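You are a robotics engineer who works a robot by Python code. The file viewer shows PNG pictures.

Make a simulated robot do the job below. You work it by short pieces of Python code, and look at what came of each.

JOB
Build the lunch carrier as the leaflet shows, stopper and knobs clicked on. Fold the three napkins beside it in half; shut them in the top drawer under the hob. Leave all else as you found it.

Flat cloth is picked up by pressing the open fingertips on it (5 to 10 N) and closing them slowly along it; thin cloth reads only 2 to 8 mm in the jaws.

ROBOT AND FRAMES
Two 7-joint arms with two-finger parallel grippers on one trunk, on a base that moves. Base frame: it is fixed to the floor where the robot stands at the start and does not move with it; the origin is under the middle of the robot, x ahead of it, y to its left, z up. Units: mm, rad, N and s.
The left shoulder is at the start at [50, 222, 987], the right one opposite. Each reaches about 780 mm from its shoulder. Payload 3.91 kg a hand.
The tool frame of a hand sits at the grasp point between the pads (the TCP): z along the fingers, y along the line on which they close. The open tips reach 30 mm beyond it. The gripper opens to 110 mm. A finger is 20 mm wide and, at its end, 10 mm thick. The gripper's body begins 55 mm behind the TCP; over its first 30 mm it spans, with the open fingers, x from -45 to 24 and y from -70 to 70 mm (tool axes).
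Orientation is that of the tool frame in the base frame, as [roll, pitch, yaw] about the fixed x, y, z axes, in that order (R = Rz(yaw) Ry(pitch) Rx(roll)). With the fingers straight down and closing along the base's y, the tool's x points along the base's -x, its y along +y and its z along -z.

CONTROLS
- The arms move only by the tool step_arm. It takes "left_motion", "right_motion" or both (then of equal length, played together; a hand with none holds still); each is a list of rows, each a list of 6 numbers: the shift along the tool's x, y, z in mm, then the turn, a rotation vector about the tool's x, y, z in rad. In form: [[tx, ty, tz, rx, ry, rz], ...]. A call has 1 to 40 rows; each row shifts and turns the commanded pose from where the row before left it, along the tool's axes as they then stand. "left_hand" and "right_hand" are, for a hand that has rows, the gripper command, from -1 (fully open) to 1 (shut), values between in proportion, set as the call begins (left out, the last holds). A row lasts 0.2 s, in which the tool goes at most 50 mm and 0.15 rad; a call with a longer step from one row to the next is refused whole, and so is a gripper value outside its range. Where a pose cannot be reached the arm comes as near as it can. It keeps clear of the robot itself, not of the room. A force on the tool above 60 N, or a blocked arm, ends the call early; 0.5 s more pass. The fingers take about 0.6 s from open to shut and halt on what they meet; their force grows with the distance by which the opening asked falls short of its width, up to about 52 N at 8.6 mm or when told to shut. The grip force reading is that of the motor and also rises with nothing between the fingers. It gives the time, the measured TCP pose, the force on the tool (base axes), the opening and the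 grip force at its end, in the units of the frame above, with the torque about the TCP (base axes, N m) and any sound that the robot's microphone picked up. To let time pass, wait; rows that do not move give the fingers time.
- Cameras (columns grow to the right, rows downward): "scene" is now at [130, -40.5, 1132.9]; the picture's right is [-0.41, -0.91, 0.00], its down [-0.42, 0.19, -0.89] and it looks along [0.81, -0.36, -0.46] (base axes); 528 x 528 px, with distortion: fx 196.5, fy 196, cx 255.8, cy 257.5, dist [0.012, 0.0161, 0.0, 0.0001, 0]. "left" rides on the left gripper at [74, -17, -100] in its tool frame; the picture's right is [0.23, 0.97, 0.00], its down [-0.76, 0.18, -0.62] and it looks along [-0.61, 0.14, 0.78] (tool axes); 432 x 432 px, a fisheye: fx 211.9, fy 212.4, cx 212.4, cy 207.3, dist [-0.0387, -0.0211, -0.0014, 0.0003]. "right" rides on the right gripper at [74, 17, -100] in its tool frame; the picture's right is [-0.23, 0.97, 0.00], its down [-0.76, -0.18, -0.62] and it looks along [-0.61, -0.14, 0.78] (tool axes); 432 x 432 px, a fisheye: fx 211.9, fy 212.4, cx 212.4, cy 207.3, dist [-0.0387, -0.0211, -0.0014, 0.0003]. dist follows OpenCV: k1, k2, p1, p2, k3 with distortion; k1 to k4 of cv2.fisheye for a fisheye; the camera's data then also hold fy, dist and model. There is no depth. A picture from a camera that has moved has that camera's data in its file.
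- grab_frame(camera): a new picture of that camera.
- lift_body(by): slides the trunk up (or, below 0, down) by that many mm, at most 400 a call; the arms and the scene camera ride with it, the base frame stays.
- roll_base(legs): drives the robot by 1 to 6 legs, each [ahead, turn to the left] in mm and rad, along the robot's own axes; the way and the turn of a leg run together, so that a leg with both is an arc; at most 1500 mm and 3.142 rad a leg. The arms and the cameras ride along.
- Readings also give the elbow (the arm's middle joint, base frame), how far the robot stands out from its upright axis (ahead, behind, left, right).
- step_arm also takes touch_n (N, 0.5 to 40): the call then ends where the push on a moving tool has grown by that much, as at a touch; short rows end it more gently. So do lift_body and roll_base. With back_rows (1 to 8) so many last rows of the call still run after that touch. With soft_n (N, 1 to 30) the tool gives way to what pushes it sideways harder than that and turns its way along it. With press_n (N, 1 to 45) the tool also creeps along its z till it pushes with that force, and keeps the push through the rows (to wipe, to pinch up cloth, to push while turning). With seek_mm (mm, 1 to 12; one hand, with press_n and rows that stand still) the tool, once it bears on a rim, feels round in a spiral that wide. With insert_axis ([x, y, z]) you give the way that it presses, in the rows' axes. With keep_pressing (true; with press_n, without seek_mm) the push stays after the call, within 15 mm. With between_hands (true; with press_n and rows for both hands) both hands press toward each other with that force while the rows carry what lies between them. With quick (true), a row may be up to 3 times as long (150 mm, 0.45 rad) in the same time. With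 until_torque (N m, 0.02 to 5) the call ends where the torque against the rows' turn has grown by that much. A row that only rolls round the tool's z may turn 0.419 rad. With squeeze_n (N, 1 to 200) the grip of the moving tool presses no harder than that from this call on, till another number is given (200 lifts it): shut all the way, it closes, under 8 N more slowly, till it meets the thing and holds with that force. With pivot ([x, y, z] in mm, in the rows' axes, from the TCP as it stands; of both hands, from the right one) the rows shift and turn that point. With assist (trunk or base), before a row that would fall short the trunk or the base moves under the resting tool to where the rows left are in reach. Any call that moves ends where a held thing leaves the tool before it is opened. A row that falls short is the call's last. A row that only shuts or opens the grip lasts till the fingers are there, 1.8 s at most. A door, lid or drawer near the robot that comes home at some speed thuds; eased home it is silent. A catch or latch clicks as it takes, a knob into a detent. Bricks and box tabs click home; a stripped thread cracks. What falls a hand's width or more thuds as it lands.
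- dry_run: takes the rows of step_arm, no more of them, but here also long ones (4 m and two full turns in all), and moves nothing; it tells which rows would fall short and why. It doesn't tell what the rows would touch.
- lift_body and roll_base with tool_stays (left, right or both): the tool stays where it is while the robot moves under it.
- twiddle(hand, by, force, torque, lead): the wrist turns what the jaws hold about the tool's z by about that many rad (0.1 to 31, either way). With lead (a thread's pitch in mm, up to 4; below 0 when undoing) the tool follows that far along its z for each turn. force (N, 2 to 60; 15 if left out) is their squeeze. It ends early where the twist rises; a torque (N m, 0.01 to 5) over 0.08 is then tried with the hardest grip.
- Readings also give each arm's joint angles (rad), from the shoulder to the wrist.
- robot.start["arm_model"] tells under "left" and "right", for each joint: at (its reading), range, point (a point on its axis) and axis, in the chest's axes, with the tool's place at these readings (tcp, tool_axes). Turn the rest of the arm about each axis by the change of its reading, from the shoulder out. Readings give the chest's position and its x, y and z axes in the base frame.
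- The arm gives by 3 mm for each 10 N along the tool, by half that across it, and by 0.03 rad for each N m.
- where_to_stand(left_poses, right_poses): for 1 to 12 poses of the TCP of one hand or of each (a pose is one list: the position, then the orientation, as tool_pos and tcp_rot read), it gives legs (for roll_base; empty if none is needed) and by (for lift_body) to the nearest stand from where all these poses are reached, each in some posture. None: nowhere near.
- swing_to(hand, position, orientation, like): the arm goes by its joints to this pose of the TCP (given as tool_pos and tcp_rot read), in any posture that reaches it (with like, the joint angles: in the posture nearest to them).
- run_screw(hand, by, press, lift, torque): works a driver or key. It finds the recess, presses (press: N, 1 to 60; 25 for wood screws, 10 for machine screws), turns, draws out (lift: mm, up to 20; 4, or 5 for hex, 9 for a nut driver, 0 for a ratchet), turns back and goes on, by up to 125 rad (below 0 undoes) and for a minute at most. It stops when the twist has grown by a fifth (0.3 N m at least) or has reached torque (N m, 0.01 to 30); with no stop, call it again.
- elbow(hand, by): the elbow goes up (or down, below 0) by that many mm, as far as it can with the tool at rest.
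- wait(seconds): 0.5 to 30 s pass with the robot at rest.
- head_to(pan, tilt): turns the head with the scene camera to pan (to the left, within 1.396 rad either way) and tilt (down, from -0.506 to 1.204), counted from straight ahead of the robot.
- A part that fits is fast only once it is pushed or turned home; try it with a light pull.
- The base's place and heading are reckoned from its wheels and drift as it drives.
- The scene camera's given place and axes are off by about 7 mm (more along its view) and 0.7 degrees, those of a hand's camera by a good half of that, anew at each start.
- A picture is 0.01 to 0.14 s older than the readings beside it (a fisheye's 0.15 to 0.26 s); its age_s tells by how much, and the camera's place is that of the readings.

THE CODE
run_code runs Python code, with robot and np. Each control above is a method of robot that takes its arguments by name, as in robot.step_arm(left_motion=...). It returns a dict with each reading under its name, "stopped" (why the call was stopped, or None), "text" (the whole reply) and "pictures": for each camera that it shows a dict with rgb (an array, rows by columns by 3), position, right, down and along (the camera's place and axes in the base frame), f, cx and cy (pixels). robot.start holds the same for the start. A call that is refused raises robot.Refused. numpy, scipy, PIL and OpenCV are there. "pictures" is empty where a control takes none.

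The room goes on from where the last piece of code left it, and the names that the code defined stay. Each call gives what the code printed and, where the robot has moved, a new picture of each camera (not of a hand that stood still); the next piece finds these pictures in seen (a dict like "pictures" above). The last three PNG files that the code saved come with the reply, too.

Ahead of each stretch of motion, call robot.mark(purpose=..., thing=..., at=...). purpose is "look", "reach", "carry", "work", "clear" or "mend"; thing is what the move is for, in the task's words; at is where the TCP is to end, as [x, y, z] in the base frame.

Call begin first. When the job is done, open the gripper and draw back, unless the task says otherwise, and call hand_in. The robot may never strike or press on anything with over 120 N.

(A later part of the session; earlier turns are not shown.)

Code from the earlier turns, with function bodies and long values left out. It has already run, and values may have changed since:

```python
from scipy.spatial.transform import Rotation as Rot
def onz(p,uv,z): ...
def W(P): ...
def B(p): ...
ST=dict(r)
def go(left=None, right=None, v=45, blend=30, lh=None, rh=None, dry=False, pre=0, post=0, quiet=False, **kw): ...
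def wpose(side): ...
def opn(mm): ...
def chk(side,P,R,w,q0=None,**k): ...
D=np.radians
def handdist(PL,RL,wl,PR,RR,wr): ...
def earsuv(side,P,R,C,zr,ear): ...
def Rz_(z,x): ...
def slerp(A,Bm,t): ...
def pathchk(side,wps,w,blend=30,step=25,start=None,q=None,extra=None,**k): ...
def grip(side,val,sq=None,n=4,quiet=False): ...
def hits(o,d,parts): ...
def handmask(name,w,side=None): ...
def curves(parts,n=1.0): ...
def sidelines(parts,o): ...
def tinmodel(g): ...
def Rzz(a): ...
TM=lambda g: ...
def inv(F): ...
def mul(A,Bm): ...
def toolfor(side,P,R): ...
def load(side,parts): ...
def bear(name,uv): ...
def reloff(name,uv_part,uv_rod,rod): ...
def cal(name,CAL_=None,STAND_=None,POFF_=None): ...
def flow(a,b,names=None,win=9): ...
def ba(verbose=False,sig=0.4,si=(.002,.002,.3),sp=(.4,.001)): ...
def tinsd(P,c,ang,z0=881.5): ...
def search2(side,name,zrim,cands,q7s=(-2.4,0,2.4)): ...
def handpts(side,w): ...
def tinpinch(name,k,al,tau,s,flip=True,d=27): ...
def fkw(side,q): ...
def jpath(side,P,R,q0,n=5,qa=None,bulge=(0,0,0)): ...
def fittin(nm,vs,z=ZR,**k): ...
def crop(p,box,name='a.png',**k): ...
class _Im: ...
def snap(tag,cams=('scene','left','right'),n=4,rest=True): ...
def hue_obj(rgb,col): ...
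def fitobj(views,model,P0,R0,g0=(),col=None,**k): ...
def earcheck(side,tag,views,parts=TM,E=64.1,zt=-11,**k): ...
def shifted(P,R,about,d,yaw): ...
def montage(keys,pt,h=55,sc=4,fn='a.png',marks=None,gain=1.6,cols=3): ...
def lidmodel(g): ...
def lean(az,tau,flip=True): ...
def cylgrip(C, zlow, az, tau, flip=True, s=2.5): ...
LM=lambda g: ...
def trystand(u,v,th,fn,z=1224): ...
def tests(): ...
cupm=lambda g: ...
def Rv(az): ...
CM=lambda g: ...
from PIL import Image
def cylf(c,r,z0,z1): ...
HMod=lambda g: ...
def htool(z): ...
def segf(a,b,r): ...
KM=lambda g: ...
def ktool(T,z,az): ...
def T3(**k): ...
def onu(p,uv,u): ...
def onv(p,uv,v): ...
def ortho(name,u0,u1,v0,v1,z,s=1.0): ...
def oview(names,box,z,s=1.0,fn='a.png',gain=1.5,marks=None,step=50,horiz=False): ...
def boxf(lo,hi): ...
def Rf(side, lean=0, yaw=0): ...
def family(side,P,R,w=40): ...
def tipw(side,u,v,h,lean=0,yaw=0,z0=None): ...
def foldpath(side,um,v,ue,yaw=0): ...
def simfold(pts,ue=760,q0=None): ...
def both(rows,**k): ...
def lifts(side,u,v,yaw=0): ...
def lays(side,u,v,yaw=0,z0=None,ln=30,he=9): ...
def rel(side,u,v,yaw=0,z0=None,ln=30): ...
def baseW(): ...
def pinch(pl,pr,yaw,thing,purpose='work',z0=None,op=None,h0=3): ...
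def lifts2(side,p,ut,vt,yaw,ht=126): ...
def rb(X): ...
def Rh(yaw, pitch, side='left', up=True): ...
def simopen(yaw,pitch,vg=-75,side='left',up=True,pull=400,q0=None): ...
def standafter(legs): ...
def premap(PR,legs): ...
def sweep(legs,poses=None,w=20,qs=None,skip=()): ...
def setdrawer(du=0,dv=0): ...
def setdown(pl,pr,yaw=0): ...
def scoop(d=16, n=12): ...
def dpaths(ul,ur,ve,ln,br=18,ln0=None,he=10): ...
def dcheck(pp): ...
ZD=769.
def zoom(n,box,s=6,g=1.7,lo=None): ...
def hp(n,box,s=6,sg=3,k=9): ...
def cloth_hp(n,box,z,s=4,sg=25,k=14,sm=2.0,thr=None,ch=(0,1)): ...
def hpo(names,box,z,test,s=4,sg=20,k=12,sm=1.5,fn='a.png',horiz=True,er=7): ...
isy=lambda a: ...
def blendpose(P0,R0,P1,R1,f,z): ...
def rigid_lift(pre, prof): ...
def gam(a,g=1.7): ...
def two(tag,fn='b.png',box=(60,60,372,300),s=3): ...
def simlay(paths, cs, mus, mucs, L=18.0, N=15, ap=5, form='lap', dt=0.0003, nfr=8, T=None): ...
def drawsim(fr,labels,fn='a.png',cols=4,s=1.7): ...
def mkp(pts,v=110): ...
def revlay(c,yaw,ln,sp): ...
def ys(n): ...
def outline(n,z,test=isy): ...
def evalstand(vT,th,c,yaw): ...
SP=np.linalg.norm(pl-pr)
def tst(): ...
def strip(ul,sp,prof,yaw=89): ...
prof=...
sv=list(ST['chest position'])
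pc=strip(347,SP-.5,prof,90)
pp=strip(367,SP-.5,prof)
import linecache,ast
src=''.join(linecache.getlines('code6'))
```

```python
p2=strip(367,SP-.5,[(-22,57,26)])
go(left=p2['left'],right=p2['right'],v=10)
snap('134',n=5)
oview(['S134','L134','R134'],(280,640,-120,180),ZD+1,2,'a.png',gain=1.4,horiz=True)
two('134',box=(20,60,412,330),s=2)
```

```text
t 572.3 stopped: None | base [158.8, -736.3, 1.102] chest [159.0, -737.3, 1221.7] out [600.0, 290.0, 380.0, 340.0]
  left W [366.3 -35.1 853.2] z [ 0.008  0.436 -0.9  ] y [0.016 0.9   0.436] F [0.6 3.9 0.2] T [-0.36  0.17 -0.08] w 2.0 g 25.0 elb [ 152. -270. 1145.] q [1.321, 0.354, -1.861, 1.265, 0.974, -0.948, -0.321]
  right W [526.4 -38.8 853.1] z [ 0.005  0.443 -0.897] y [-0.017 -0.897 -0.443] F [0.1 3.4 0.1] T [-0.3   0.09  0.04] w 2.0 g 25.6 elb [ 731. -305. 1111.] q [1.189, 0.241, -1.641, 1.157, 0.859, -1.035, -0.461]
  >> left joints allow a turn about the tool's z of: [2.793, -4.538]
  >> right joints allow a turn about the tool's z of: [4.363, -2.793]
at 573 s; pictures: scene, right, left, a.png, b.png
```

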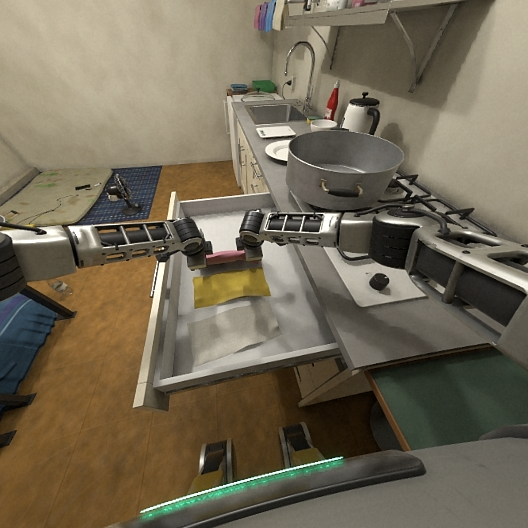

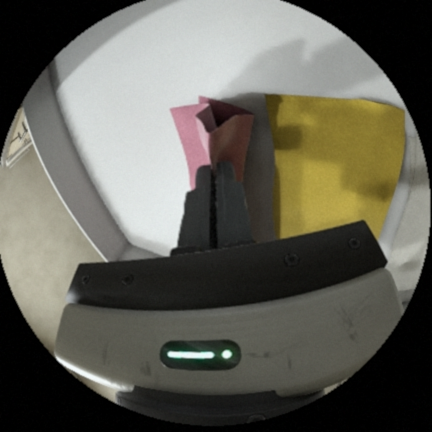

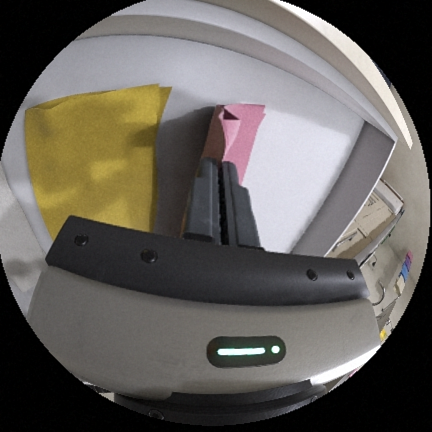

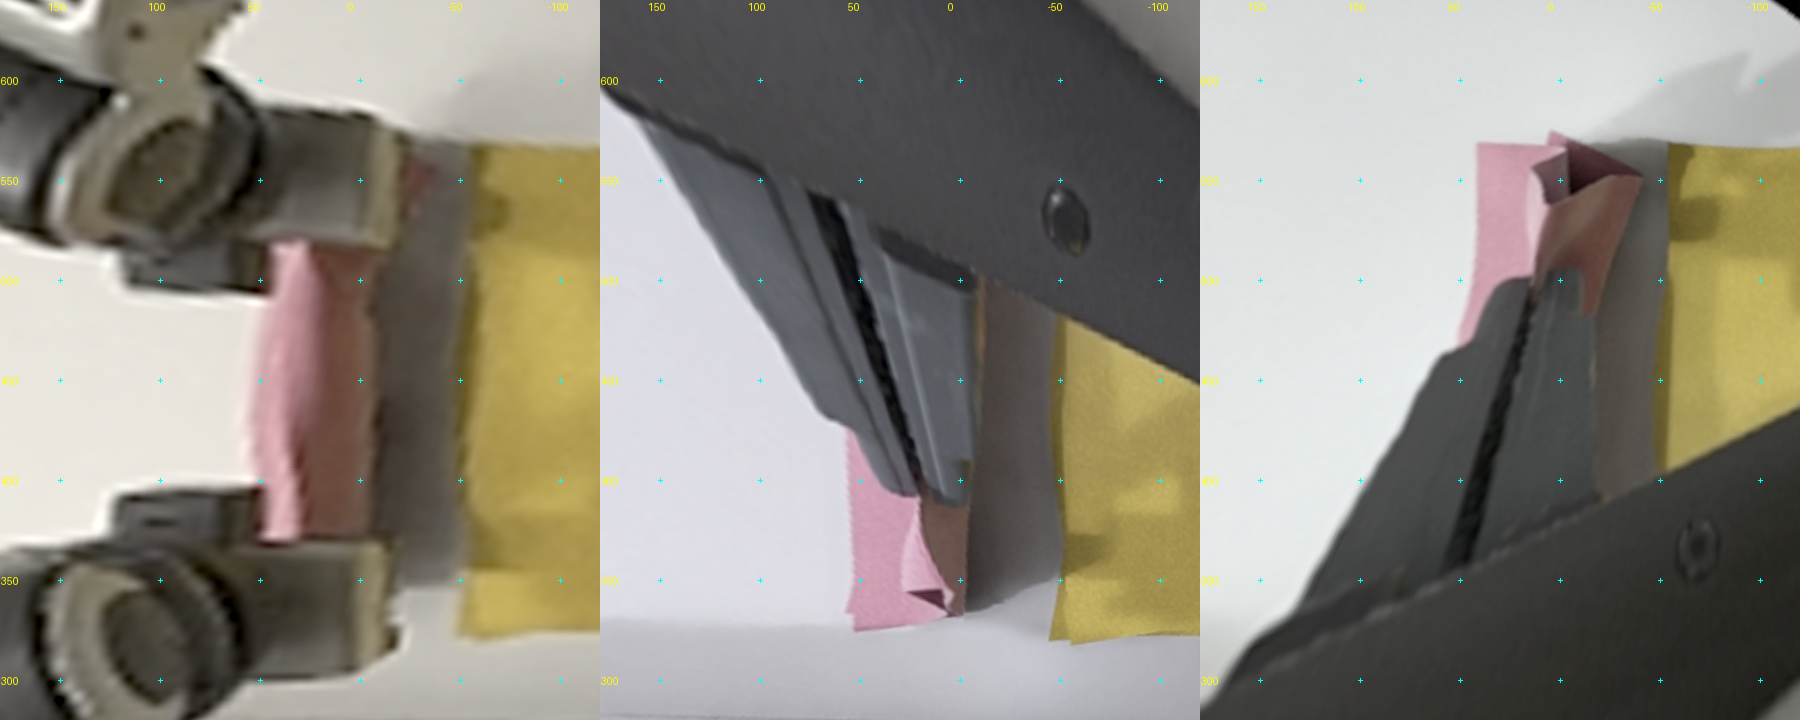

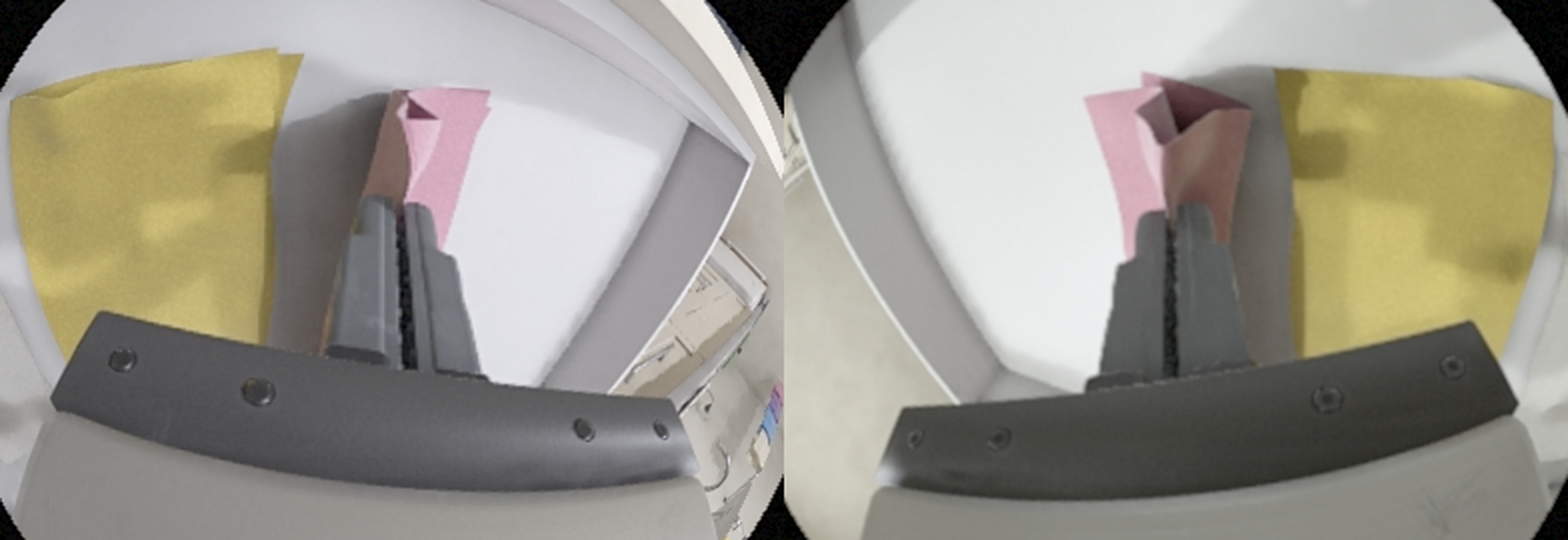

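```python
for v in (-20,-30,-40,-50):
    P,R=tipw('right',527,v,0,0,89,ZD);chk('right',P,R,25,skip=('dfloor',),n=2)
    go(right=[(P,R)],dry=True,v=45)
print(ST['trunk travel'] if 'trunk travel' in ST else [k for k in ST])
Image.fromarray(np.hstack([zoom('R134',(160,85,270,200),7),zoom('L134',(170,85,280,200),7)])).save('a.png')
```

```text
right [527. -20. 799.] ik 22.2 0.042 [ 1.15 -0.21 -1.38  0.14  1.23 -1.16 -1.24] elb [ 599. -306. 1108.] [(6.9, 'cam', 'counter'), (58.4, 'cam', 'hob')]
dry 5 right hand would fall short: row 4, 5 (row 4: the arm is stretched; short by 10.0 mm and 0.07 rad; the last pose is in reach with the trunk moved by -100.0 mm; with assist the robot looks for a place from which the rows are in reach)
right [527. -30. 799.] ik 15.4 0.03 [ 1.14 -0.21 -1.37  0.14  1.22 -1.17 -1.23] elb [ 598. -307. 1106.] [(6.9, 'cam', 'counter'), (58.4, 'cam', 'hob')]
dry 5 right hand would fall short: row 4, 5 (row 4: the arm is stretched; short by 5.0 mm and 0.035 rad; the last pose is in reach with the trunk moved by -100.0 mm; with assist the robot looks for a place from which the rows are in reach)
right [527. -40. 799.] ik 8.7 0.017 [ 1.14 -0.22 -1.36  0.14  1.2  -1.18 -1.23] elb [ 597. -308. 1105.] [(6.9, 'cam', 'counter'), (58.4, 'cam', 'hob')]
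dry 5 right hand would fall short: row 5 (row 5: the arm is stretched; short by 7.0 mm and 0.052 rad; the last pose is in reach with the trunk moved by -50.0 mm; with assist the robot looks for a place from which the rows are in reach)
right [527. -50. 799.] ik 2.1 0.004 [ 1.13 -0.22 -1.35  0.14  1.19 -1.19 -1.22] elb [ 596. -309. 1104.] [(6.9, 'cam', 'counter'), (58.4, 'cam', 'hob')]
dry 5 every row is in reach
['stopped', 'text', 'clock', 'left_tool_pos', 'left_tcp_rot', 'left_force', 'left_ft_torque', 'left_gripper_width', 'left_grip_force', 'left_joint angles', 'left_elbow', 'right_tool_pos', 'right_tcp_rot', 'right_force', 'right_ft_torque', 'right_gripper_width', 'right_grip_force', 'right_joint angles', 'right_elbow', 'trunk travel left (down, up)', 'robot x, y, heading', 'stands out', 'chest position', 'chest axes', 'head pan, tilt', 'pictures', "left joints allow a turn about the tool's z of", "right joints allow a turn about the tool's z of", 'right hand out of reach, approached as far as the arm can', 'left hand out of reach, approached as far as the arm can', 'cut short', 'left_mean force', 'right_mean force', 'stopped in row 4 (right hand)', 'stopped in row 5 (right hand)', 'stopped in row 8 (left hand)', 'stopped in row 7 (right hand)', 'stopped in row 8 (right hand)', 'stopped in row 12 (right hand)', 'stopped in row 10 (left hand)', 'stopped in row 5 (left hand)', 'heard']
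at 573 s; pictures: scene, a.png
```

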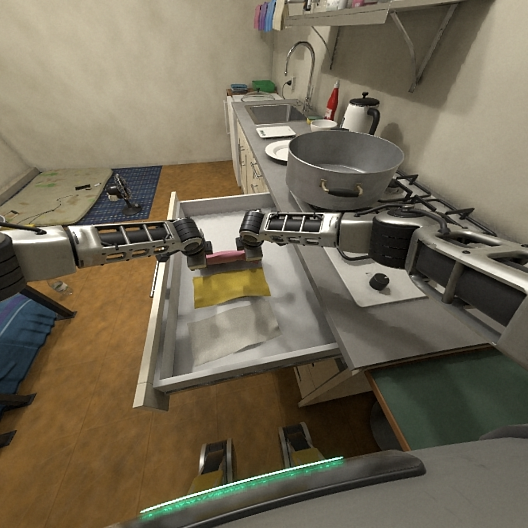

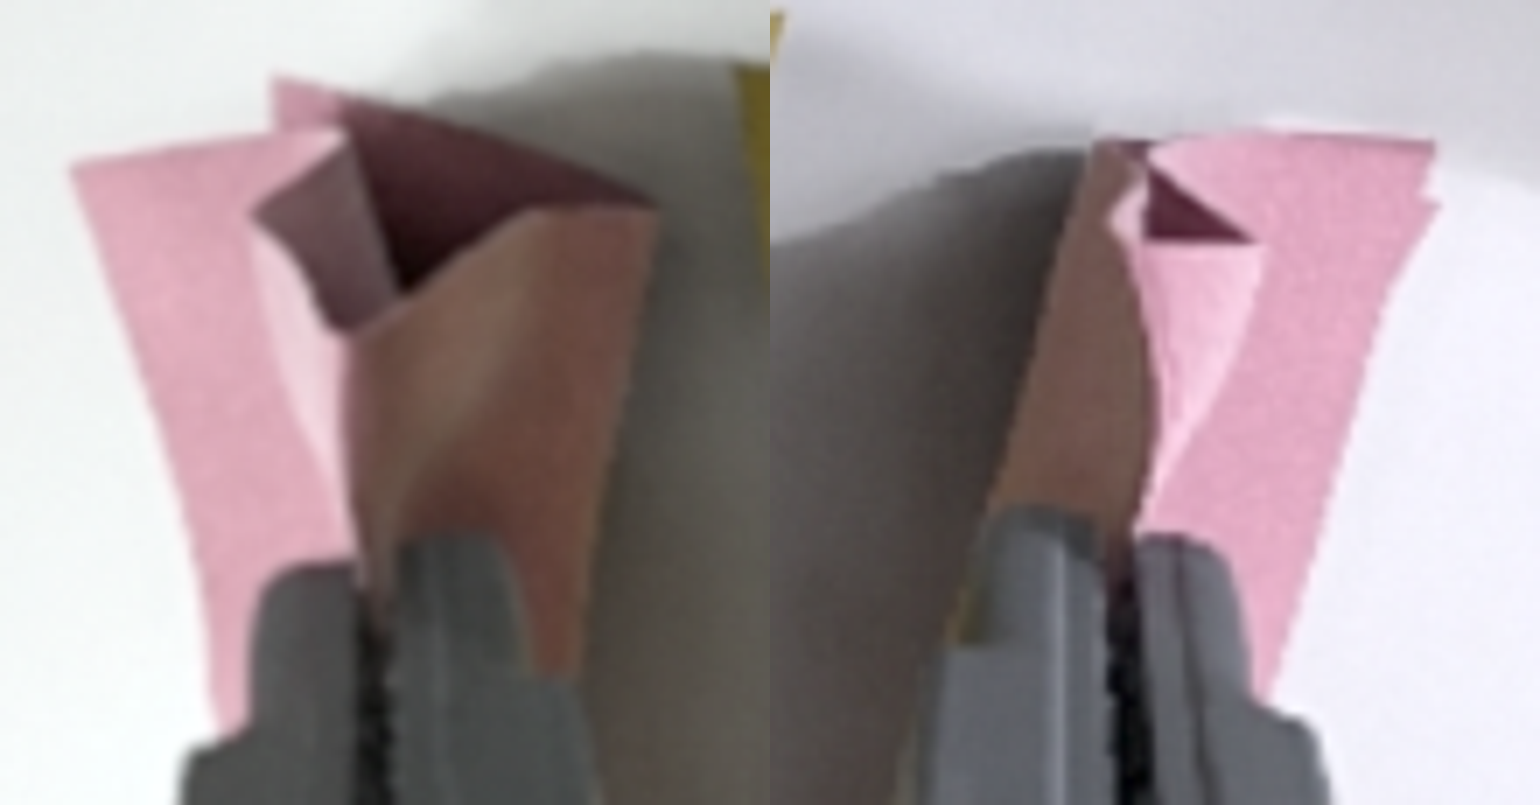

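```python
p2=strip(367,SP-.5,[(-44,36,24),(-62,18,21),(-72,12,20)])
go(left=p2['left'],right=p2['right'],v=10,blend=5)
snap('135',n=5)
oview(['S135','L135','R135'],(280,640,-180,120),ZD+1,2,'a.png',gain=1.4,horiz=True)
Image.fromarray(np.hstack([zoom('L135',(190,85,350,225),5),zoom('R135',(95,85,255,225),5)])).save('b.png')
```

```text
t 575.0 stopped: None | base [158.8, -736.3, 1.102] chest [159.0, -737.3, 1221.6] out [570.0, 290.0, 380.0, 340.0]
  left W [365.4 -83.  808.7] z [ 0.006  0.343 -0.939] y [0.017 0.939 0.343] F [1.  2.1 0.9] T [-0.28  0.11 -0.02] w 2.0 g 25.3 elb [ 147. -277. 1127.] q [1.253, 0.368, -1.901, 1.325, 0.979, -0.949, -0.271]
  right W [525.9 -84.9 808.9] z [ 0.007  0.342 -0.94 ] y [-0.014 -0.94  -0.342] F [ 0.3  1.4 -0.2] T [-0.02  0.12  0.11] w 2.0 g 25.1 elb [ 737. -314. 1094.] q [1.126, 0.26, -1.686, 1.21, 0.892, -1.051, -0.428]
  >> left joints allow a turn about the tool's z of: [2.967, -4.189]
  >> right joints allow a turn about the tool's z of: [4.189, -2.793]
at 576 s; pictures: scene, right, left, a.png, b.png
```

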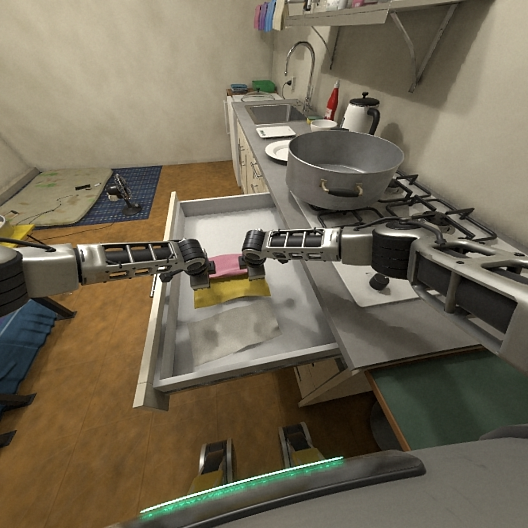

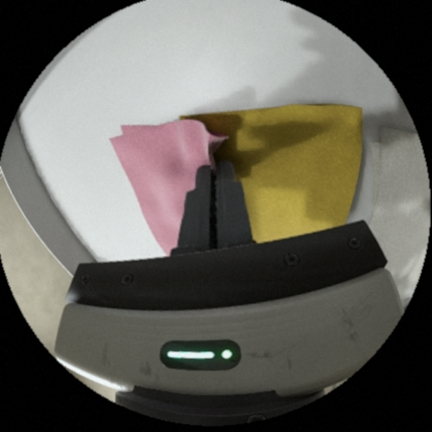

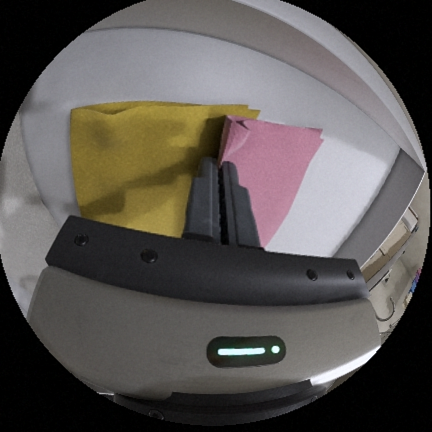

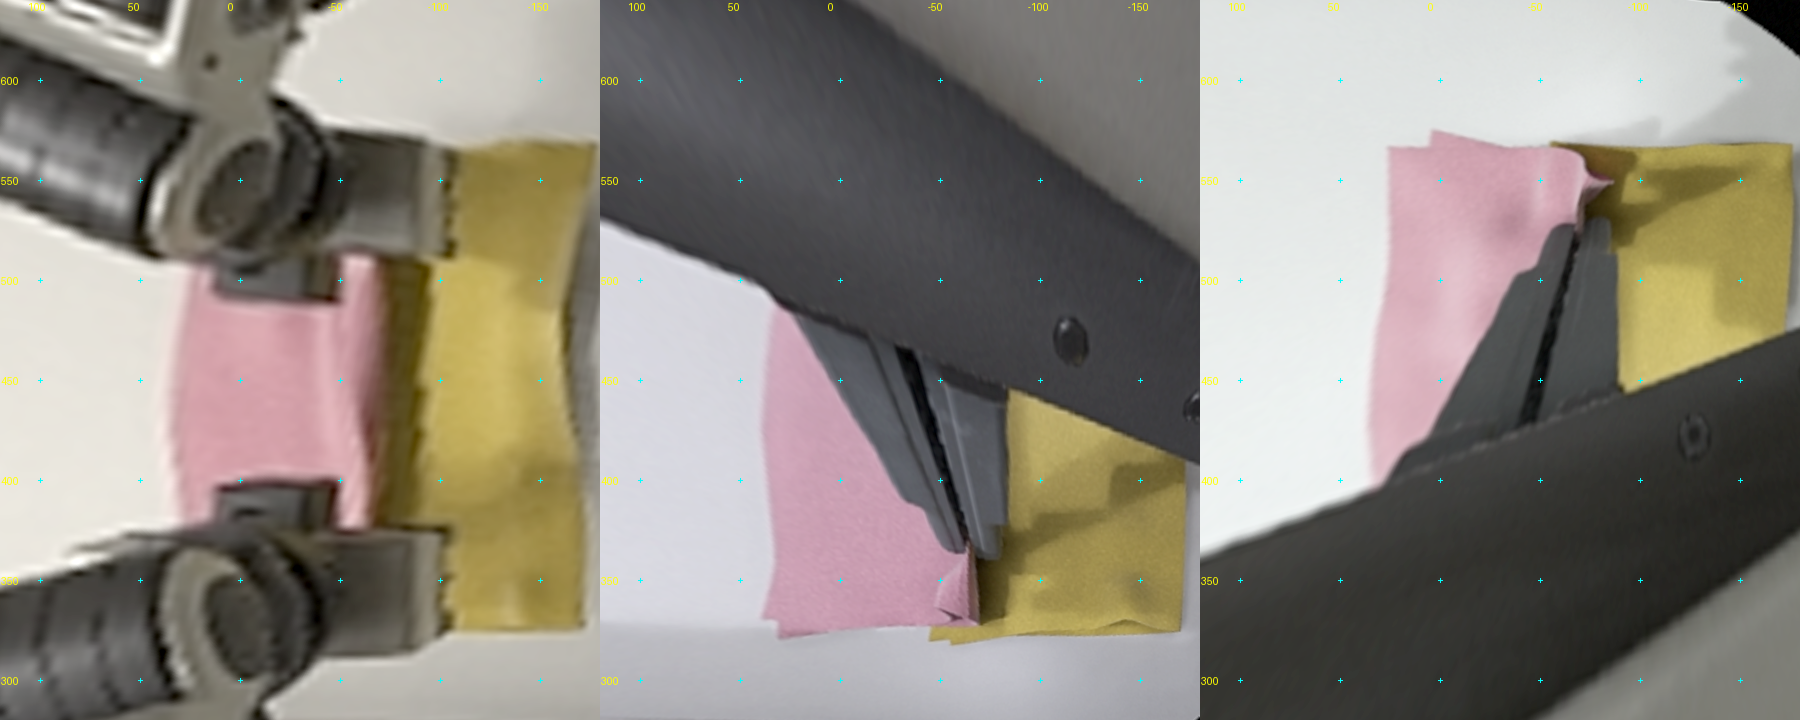

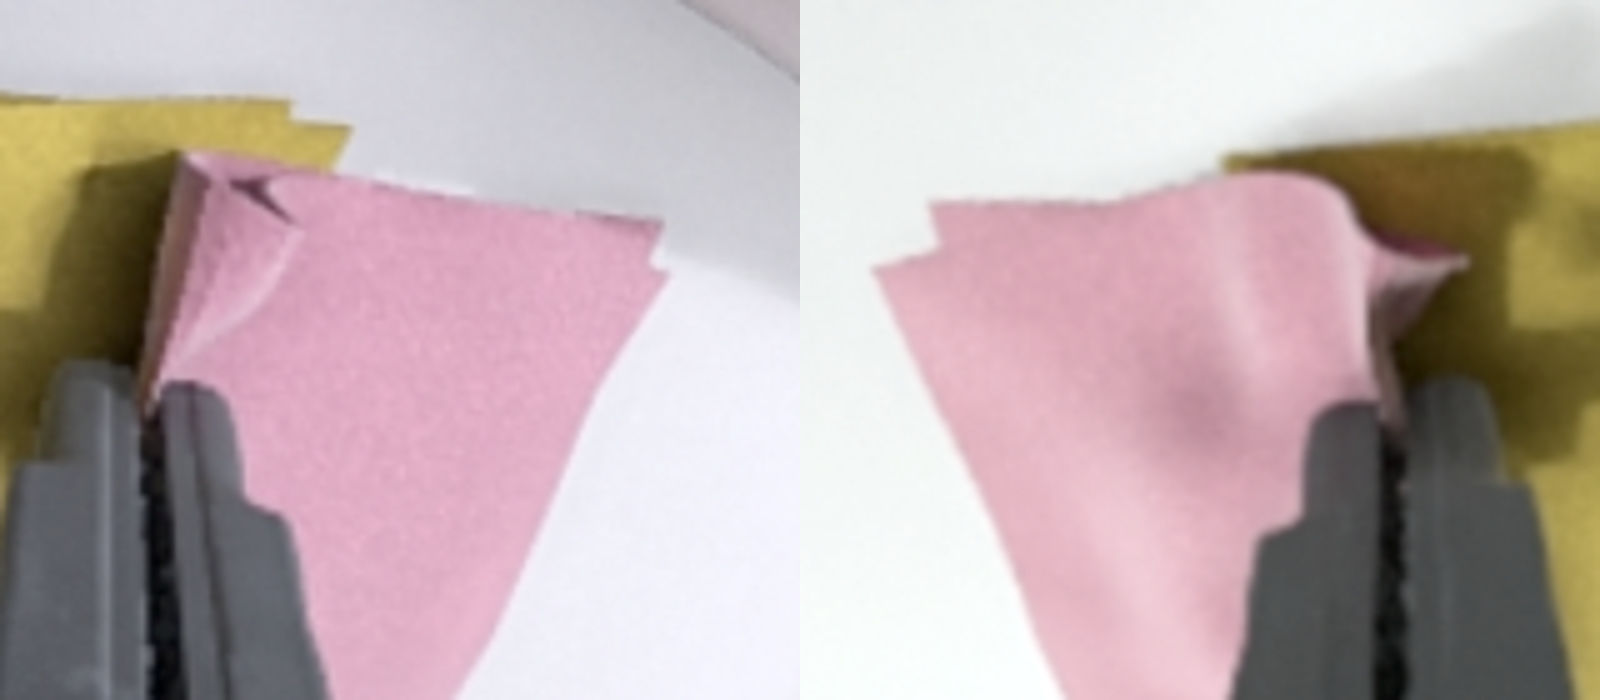

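```python
robot.mark(purpose='clear',thing='pink napkin',at=list(B([365,-115,ZD+130])))
p2=strip(367,SP-.5,[(-79,11,20),(-98,12,20)])
go(left=p2['left'],right=p2['right'],v=7,blend=2,lh=opn(18),rh=opn(18),pre=2,squeeze_n=200,quiet=True)
p2=strip(367,SP-.5,[(-101,45,18),(-112,100,12)])
go(left=p2['left'],right=p2['right'],v=25,blend=10)
snap('136',n=8)
oview(['S136','L136','R136'],(280,640,-180,120),ZD+1,2,'a.png',gain=1.4,horiz=True)
Image.fromarray(np.hstack([zoom('L136',(190,75,350,215),5),zoom('R136',(95,75,255,215),5)])).save('b.png')
```

```text
t 579.3 stopped: None | base [158.8, -736.3, 1.102] chest [158.9, -737.2, 1222.0] out [540.0, 290.0, 410.0, 370.0]
  left W [ 365.  -117.3  898.8] z [ 0.005  0.203 -0.979] y [0.013 0.979 0.203] F [-2.   3.1 -1.1] T [-0.3  -0.26 -0.31] w 18.0 g 0.0 elb [ 117. -274. 1177.] q [1.422, 0.475, -1.822, 1.578, 1.227, -1.185, -0.319]
  right W [ 524.5 -120.4  898.8] z [ 0.001  0.21  -0.978] y [-0.016 -0.978 -0.21 ] F [0.4 1.5 0.1] T [-0.07 -0.09 -0.16] w 18.0 g 0.1 elb [ 767. -307. 1137.] q [1.271, 0.365, -1.607, 1.487, 1.105, -1.316, -0.417]
  >> left joints allow a turn about the tool's z of: [2.618, -4.363]
  >> right joints allow a turn about the tool's z of: [4.363, -2.618]
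at 580 s; pictures: scene, right, left, a.png, b.png
```

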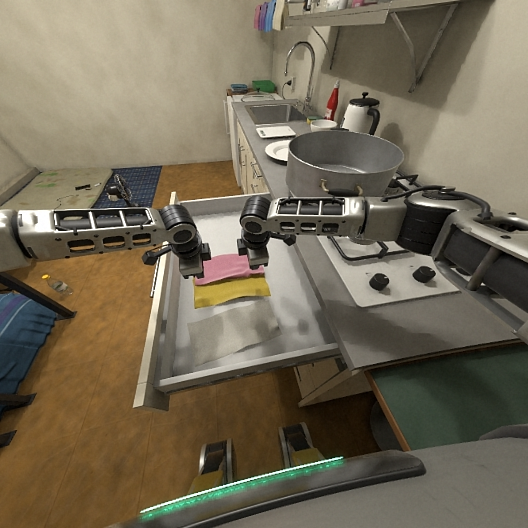

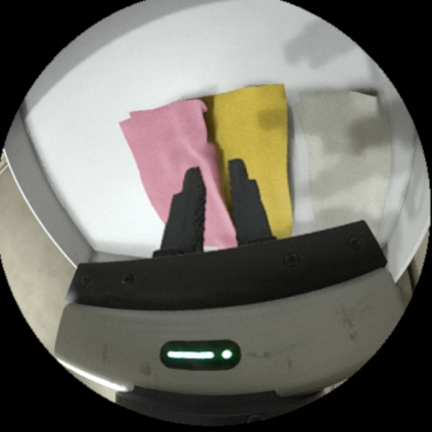

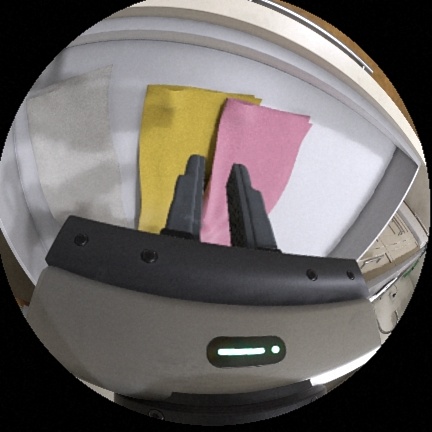

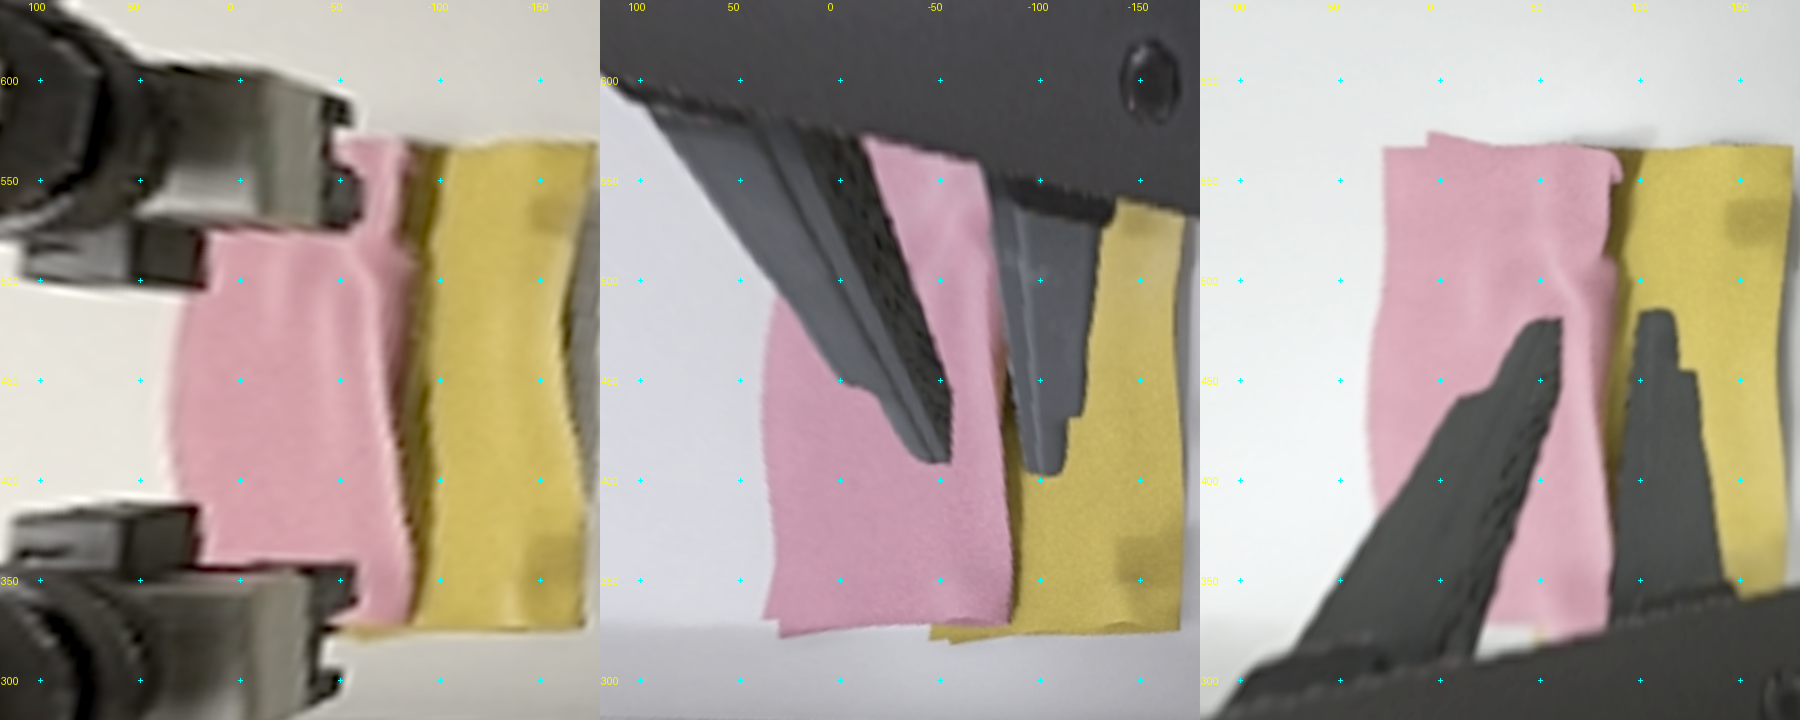

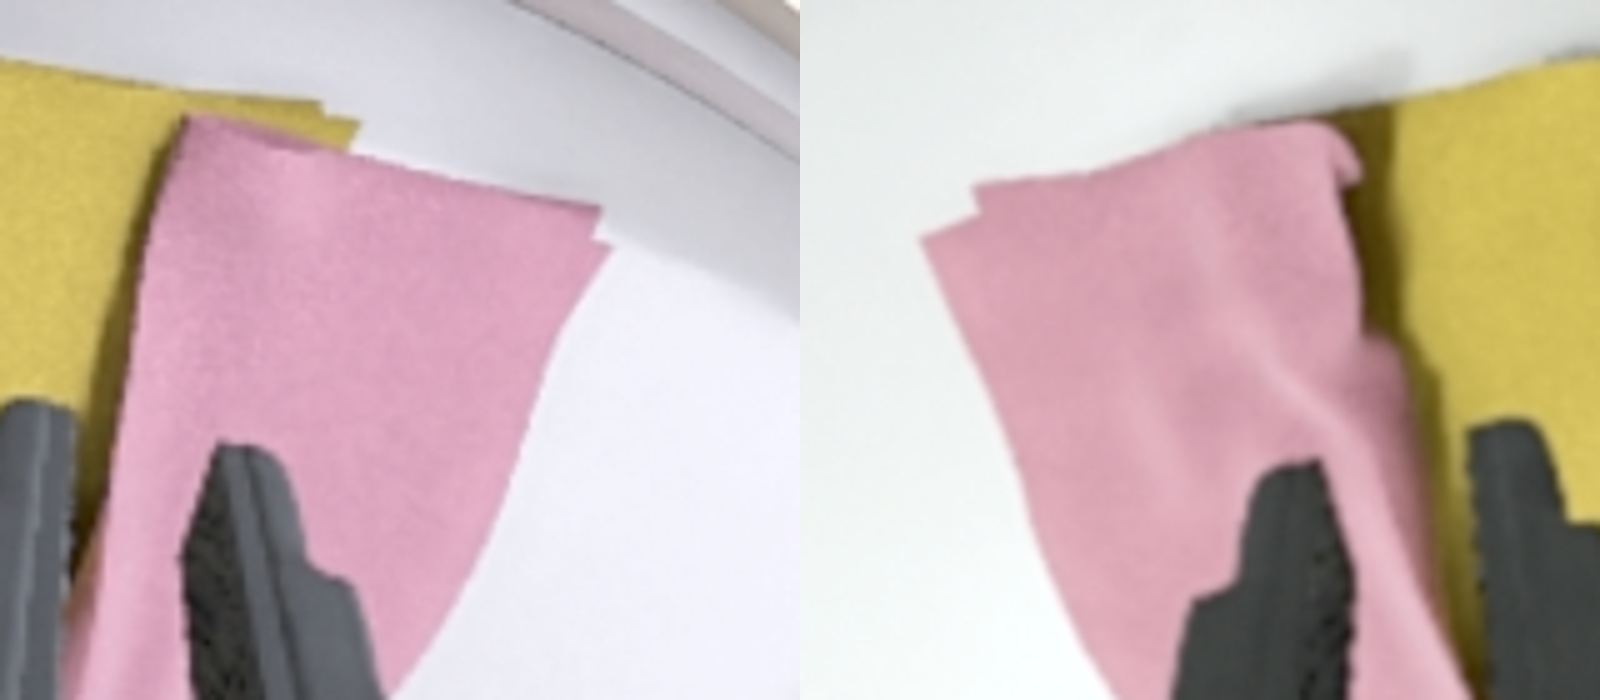

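```python
snap('136',n=24,rest=False)
Image.fromarray(zoom('S136',(185,240,280,315),11,g=1.0)).save('a.png')
Image.fromarray(zoom('R136',(110,85,250,215),8,g=0.9)).save('b.png')
Image.fromarray(zoom('L136',(190,90,330,255),6,g=1.0)).save('c.png')
```

```text
at 580 s; pictures: a.png, b.png, c.png
```

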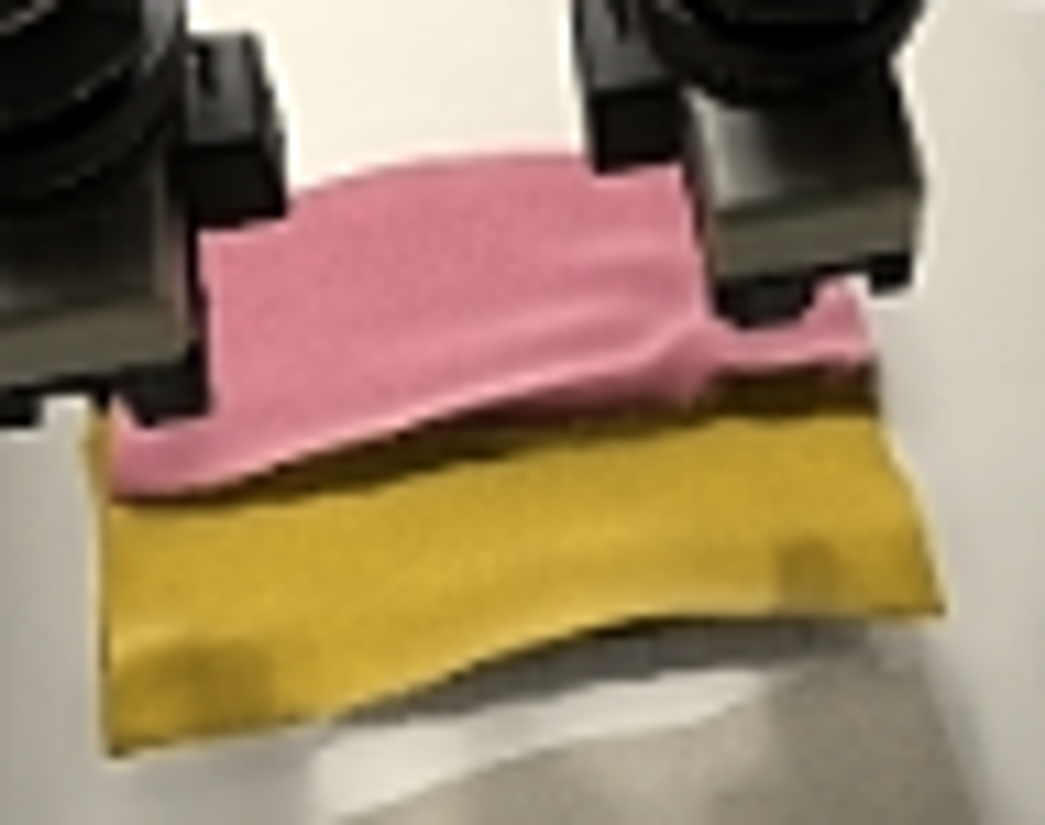

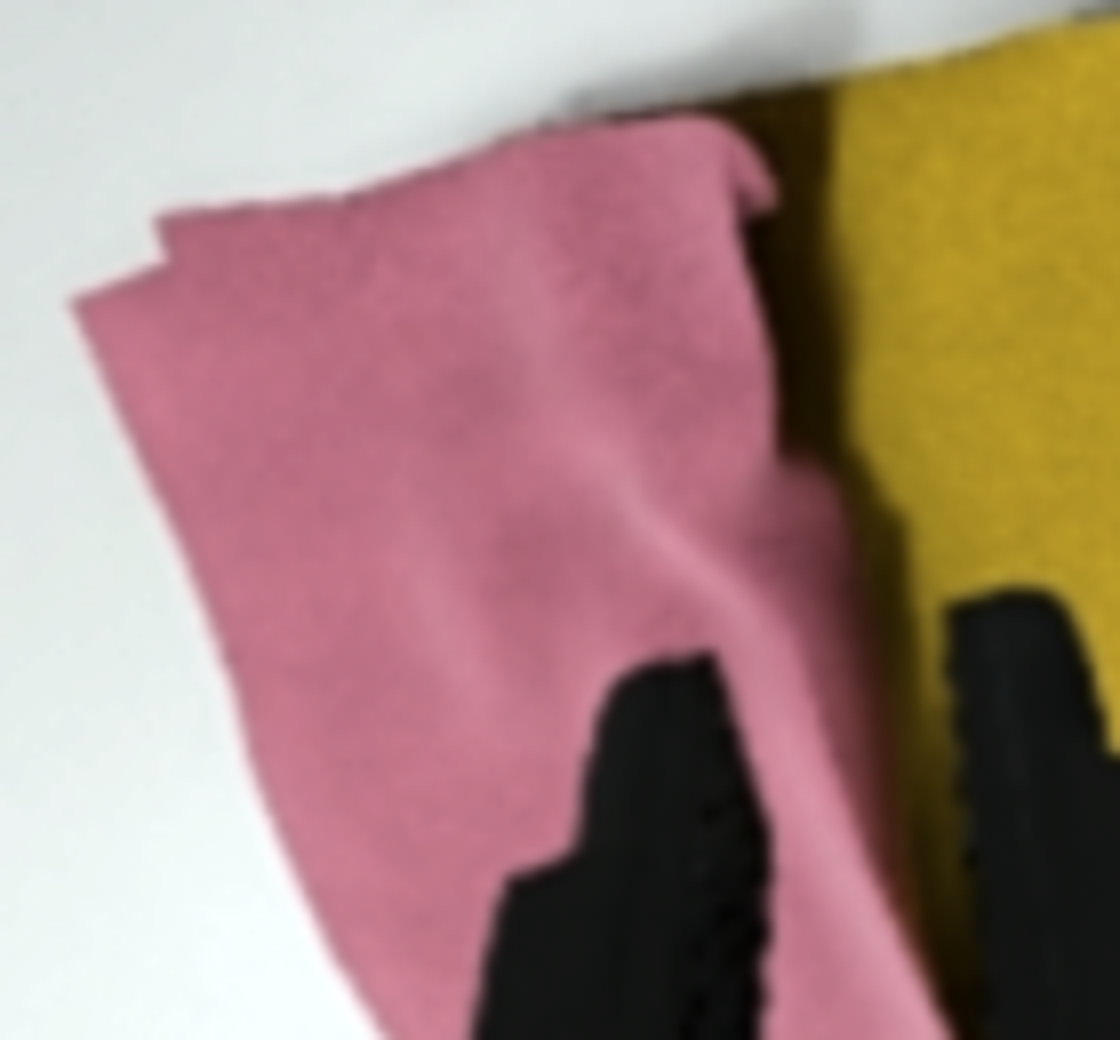

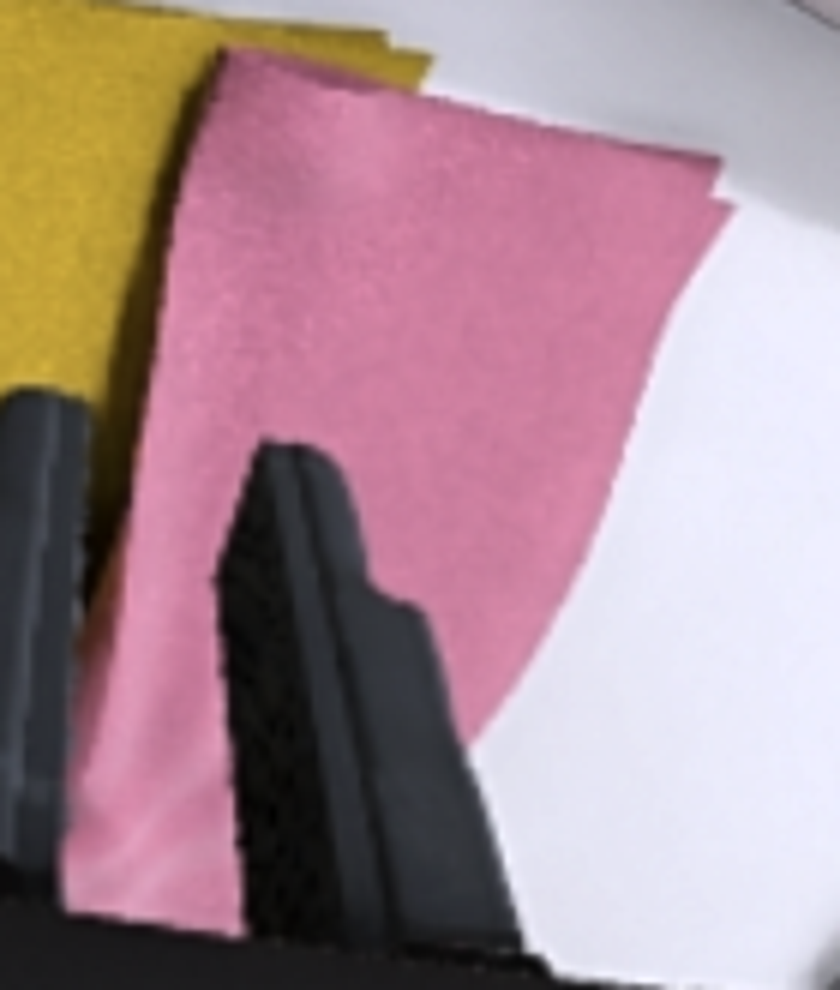

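```python
for nm,a,b in (('ridge',(198.7,157.5),(248.6,269.5)),('end',(203,102.5),(263.8,272)),('step',(213,145),(247.7,276.4))):
    X=T3(R136=a,S136=b);print(nm,X[0].round(1),'h',round(X[0][2]-ZD,1),X[1])
X=T3(L136=(227,97.7),S136=(195.3,285.3));print('left fold corner',X[0].round(1),round(X[0][2]-ZD,1),X[1])
c=lambda n,uv:onz(cal(n),uv,ZD+1.5)
a,b=c('R136',(110+72/8,85+302/8)),c('R136',(110+155/8,85+218/8));print('pink right',a.round(),b.round(),np.linalg.norm(a-b).round(1))
a,b=c('L136',(190+724/6,90+158/6)),c('L136',(190+738/6,90+206/6));print('pink left',a.round(),b.round(),np.linalg.norm(a-b).round(1))
a,b=c('L136',(190+388/6,90+32/6)),c('L136',(190+436/6,90+55/6));print('yellow left',a.round(),b.round(),np.linalg.norm(a-b).round(1))
```

```text
ridge [513.6 -84.3 808.8] h 39.8 [3.4, 1.0]
end [564.3 -97.6 794.2] h 25.2 [1.6, 0.5]
step [509.3 -89.  773.6] h 4.6 [1.3, 0.4]
left fold corner [329.1 -82.8 765.5] -3.5 [0.1, 0.0]
pink right [566.  28. 770.] [574.   5. 770.] 23.7
pink left [321.  31. 770.] [331.  40. 770.] 13.1
yellow left [318. -54. 770.] [320. -43. 770.] 11.0
at 580 s; pictures: none, as the robot has not moved
```

```python
def tipr(u,v,h,roll,lean=0,side='right'):
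    R=Rot.from_euler('y',-D(roll)).as_matrix()@Rf(side,lean,89)
    return np.array([u,v,ZD+h])-30*R[:,2],R
w=[tipr(540,-78,50,7),tipr(543,-77,30,7),tipr(543,-85,16,7),tipr(543,-93,7,7)]
print(w[-1][1][:,2])
sv=list(ST['chest position']);ST['chest position']=list(B(W(sv)-[17,0,0]));P,R=wpose('right')
pathchk('right',[(a-[17,0,0],b) for a,b in w],18,step=6,blend=5,skip=('dfloor',),start=(P-[17,0,0],R));ST['chest position']=sv
go(right=w,dry=True,v=14,blend=4)
print([handdist(*wpose('left'),18,*x,18) for x in w])
```

```text
[ 0.122  0.    -0.993]
right len 133 ikerr 0 qend [ 1.15  0.08 -1.64  0.82  1.23 -1.3  -0.78] limit margin [1.7  0.46 0.92 0.74 1.6  0.63 2.18] elb [ 668. -303. 1099.] 
    [((33.7, 0.99), ('cam', 'counter')), ((78.1, 0.9), ('cam', 'hob')), ((85.4, 0.99), ('cam', 'cab')), ((87.5, 0.09), ('elbow', 'pothandle')), ((92.3, 0.99), ('elbow', 'hob'))]
dry 11 every row is in reach
[np.float64(59.9), np.float64(58.9), np.float64(55.1), np.float64(53.8)]
at 580 s; pictures: scene
```

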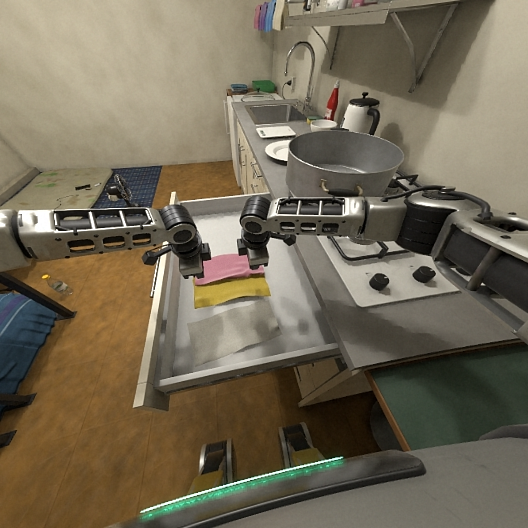

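```python
robot.mark(purpose='work',thing='pink napkin',at=list(B(tipr(543,-93,5,5)[0])))
go(right=[tipr(538,-80,60,4),tipr(542,-78,38,5)],v=22,blend=8)
snap('137',n=12)
Image.fromarray(zoom('R137',(90,85,270,235),6,g=0.9)).save('b.png')
oview(['R136','R137','L137'],(400,600,-140,60),ZD+1,3,'a.png',gain=1.1,horiz=True,step=25)
```

```text
t 581.5 stopped: None | base [158.8, -736.3, 1.102] chest [159.0, -737.2, 1222.0] out [600.0, 290.0, 410.0, 290.0]
  right W [539.6 -78.6 836.4] z [ 0.084 -0.007 -0.996] y [-0.016 -1.     0.006] F [1.2 0.7 0. ] T [0.   0.2  0.08] w 18.0 g 0.1 elb [ 689. -297. 1113.] q [1.197, 0.096, -1.593, 0.826, 1.271, -1.34, -0.824]
  >> right joints allow a turn about the tool's z of: [3.84, -2.094]
at 582 s; pictures: scene, right, b.png, a.png
```

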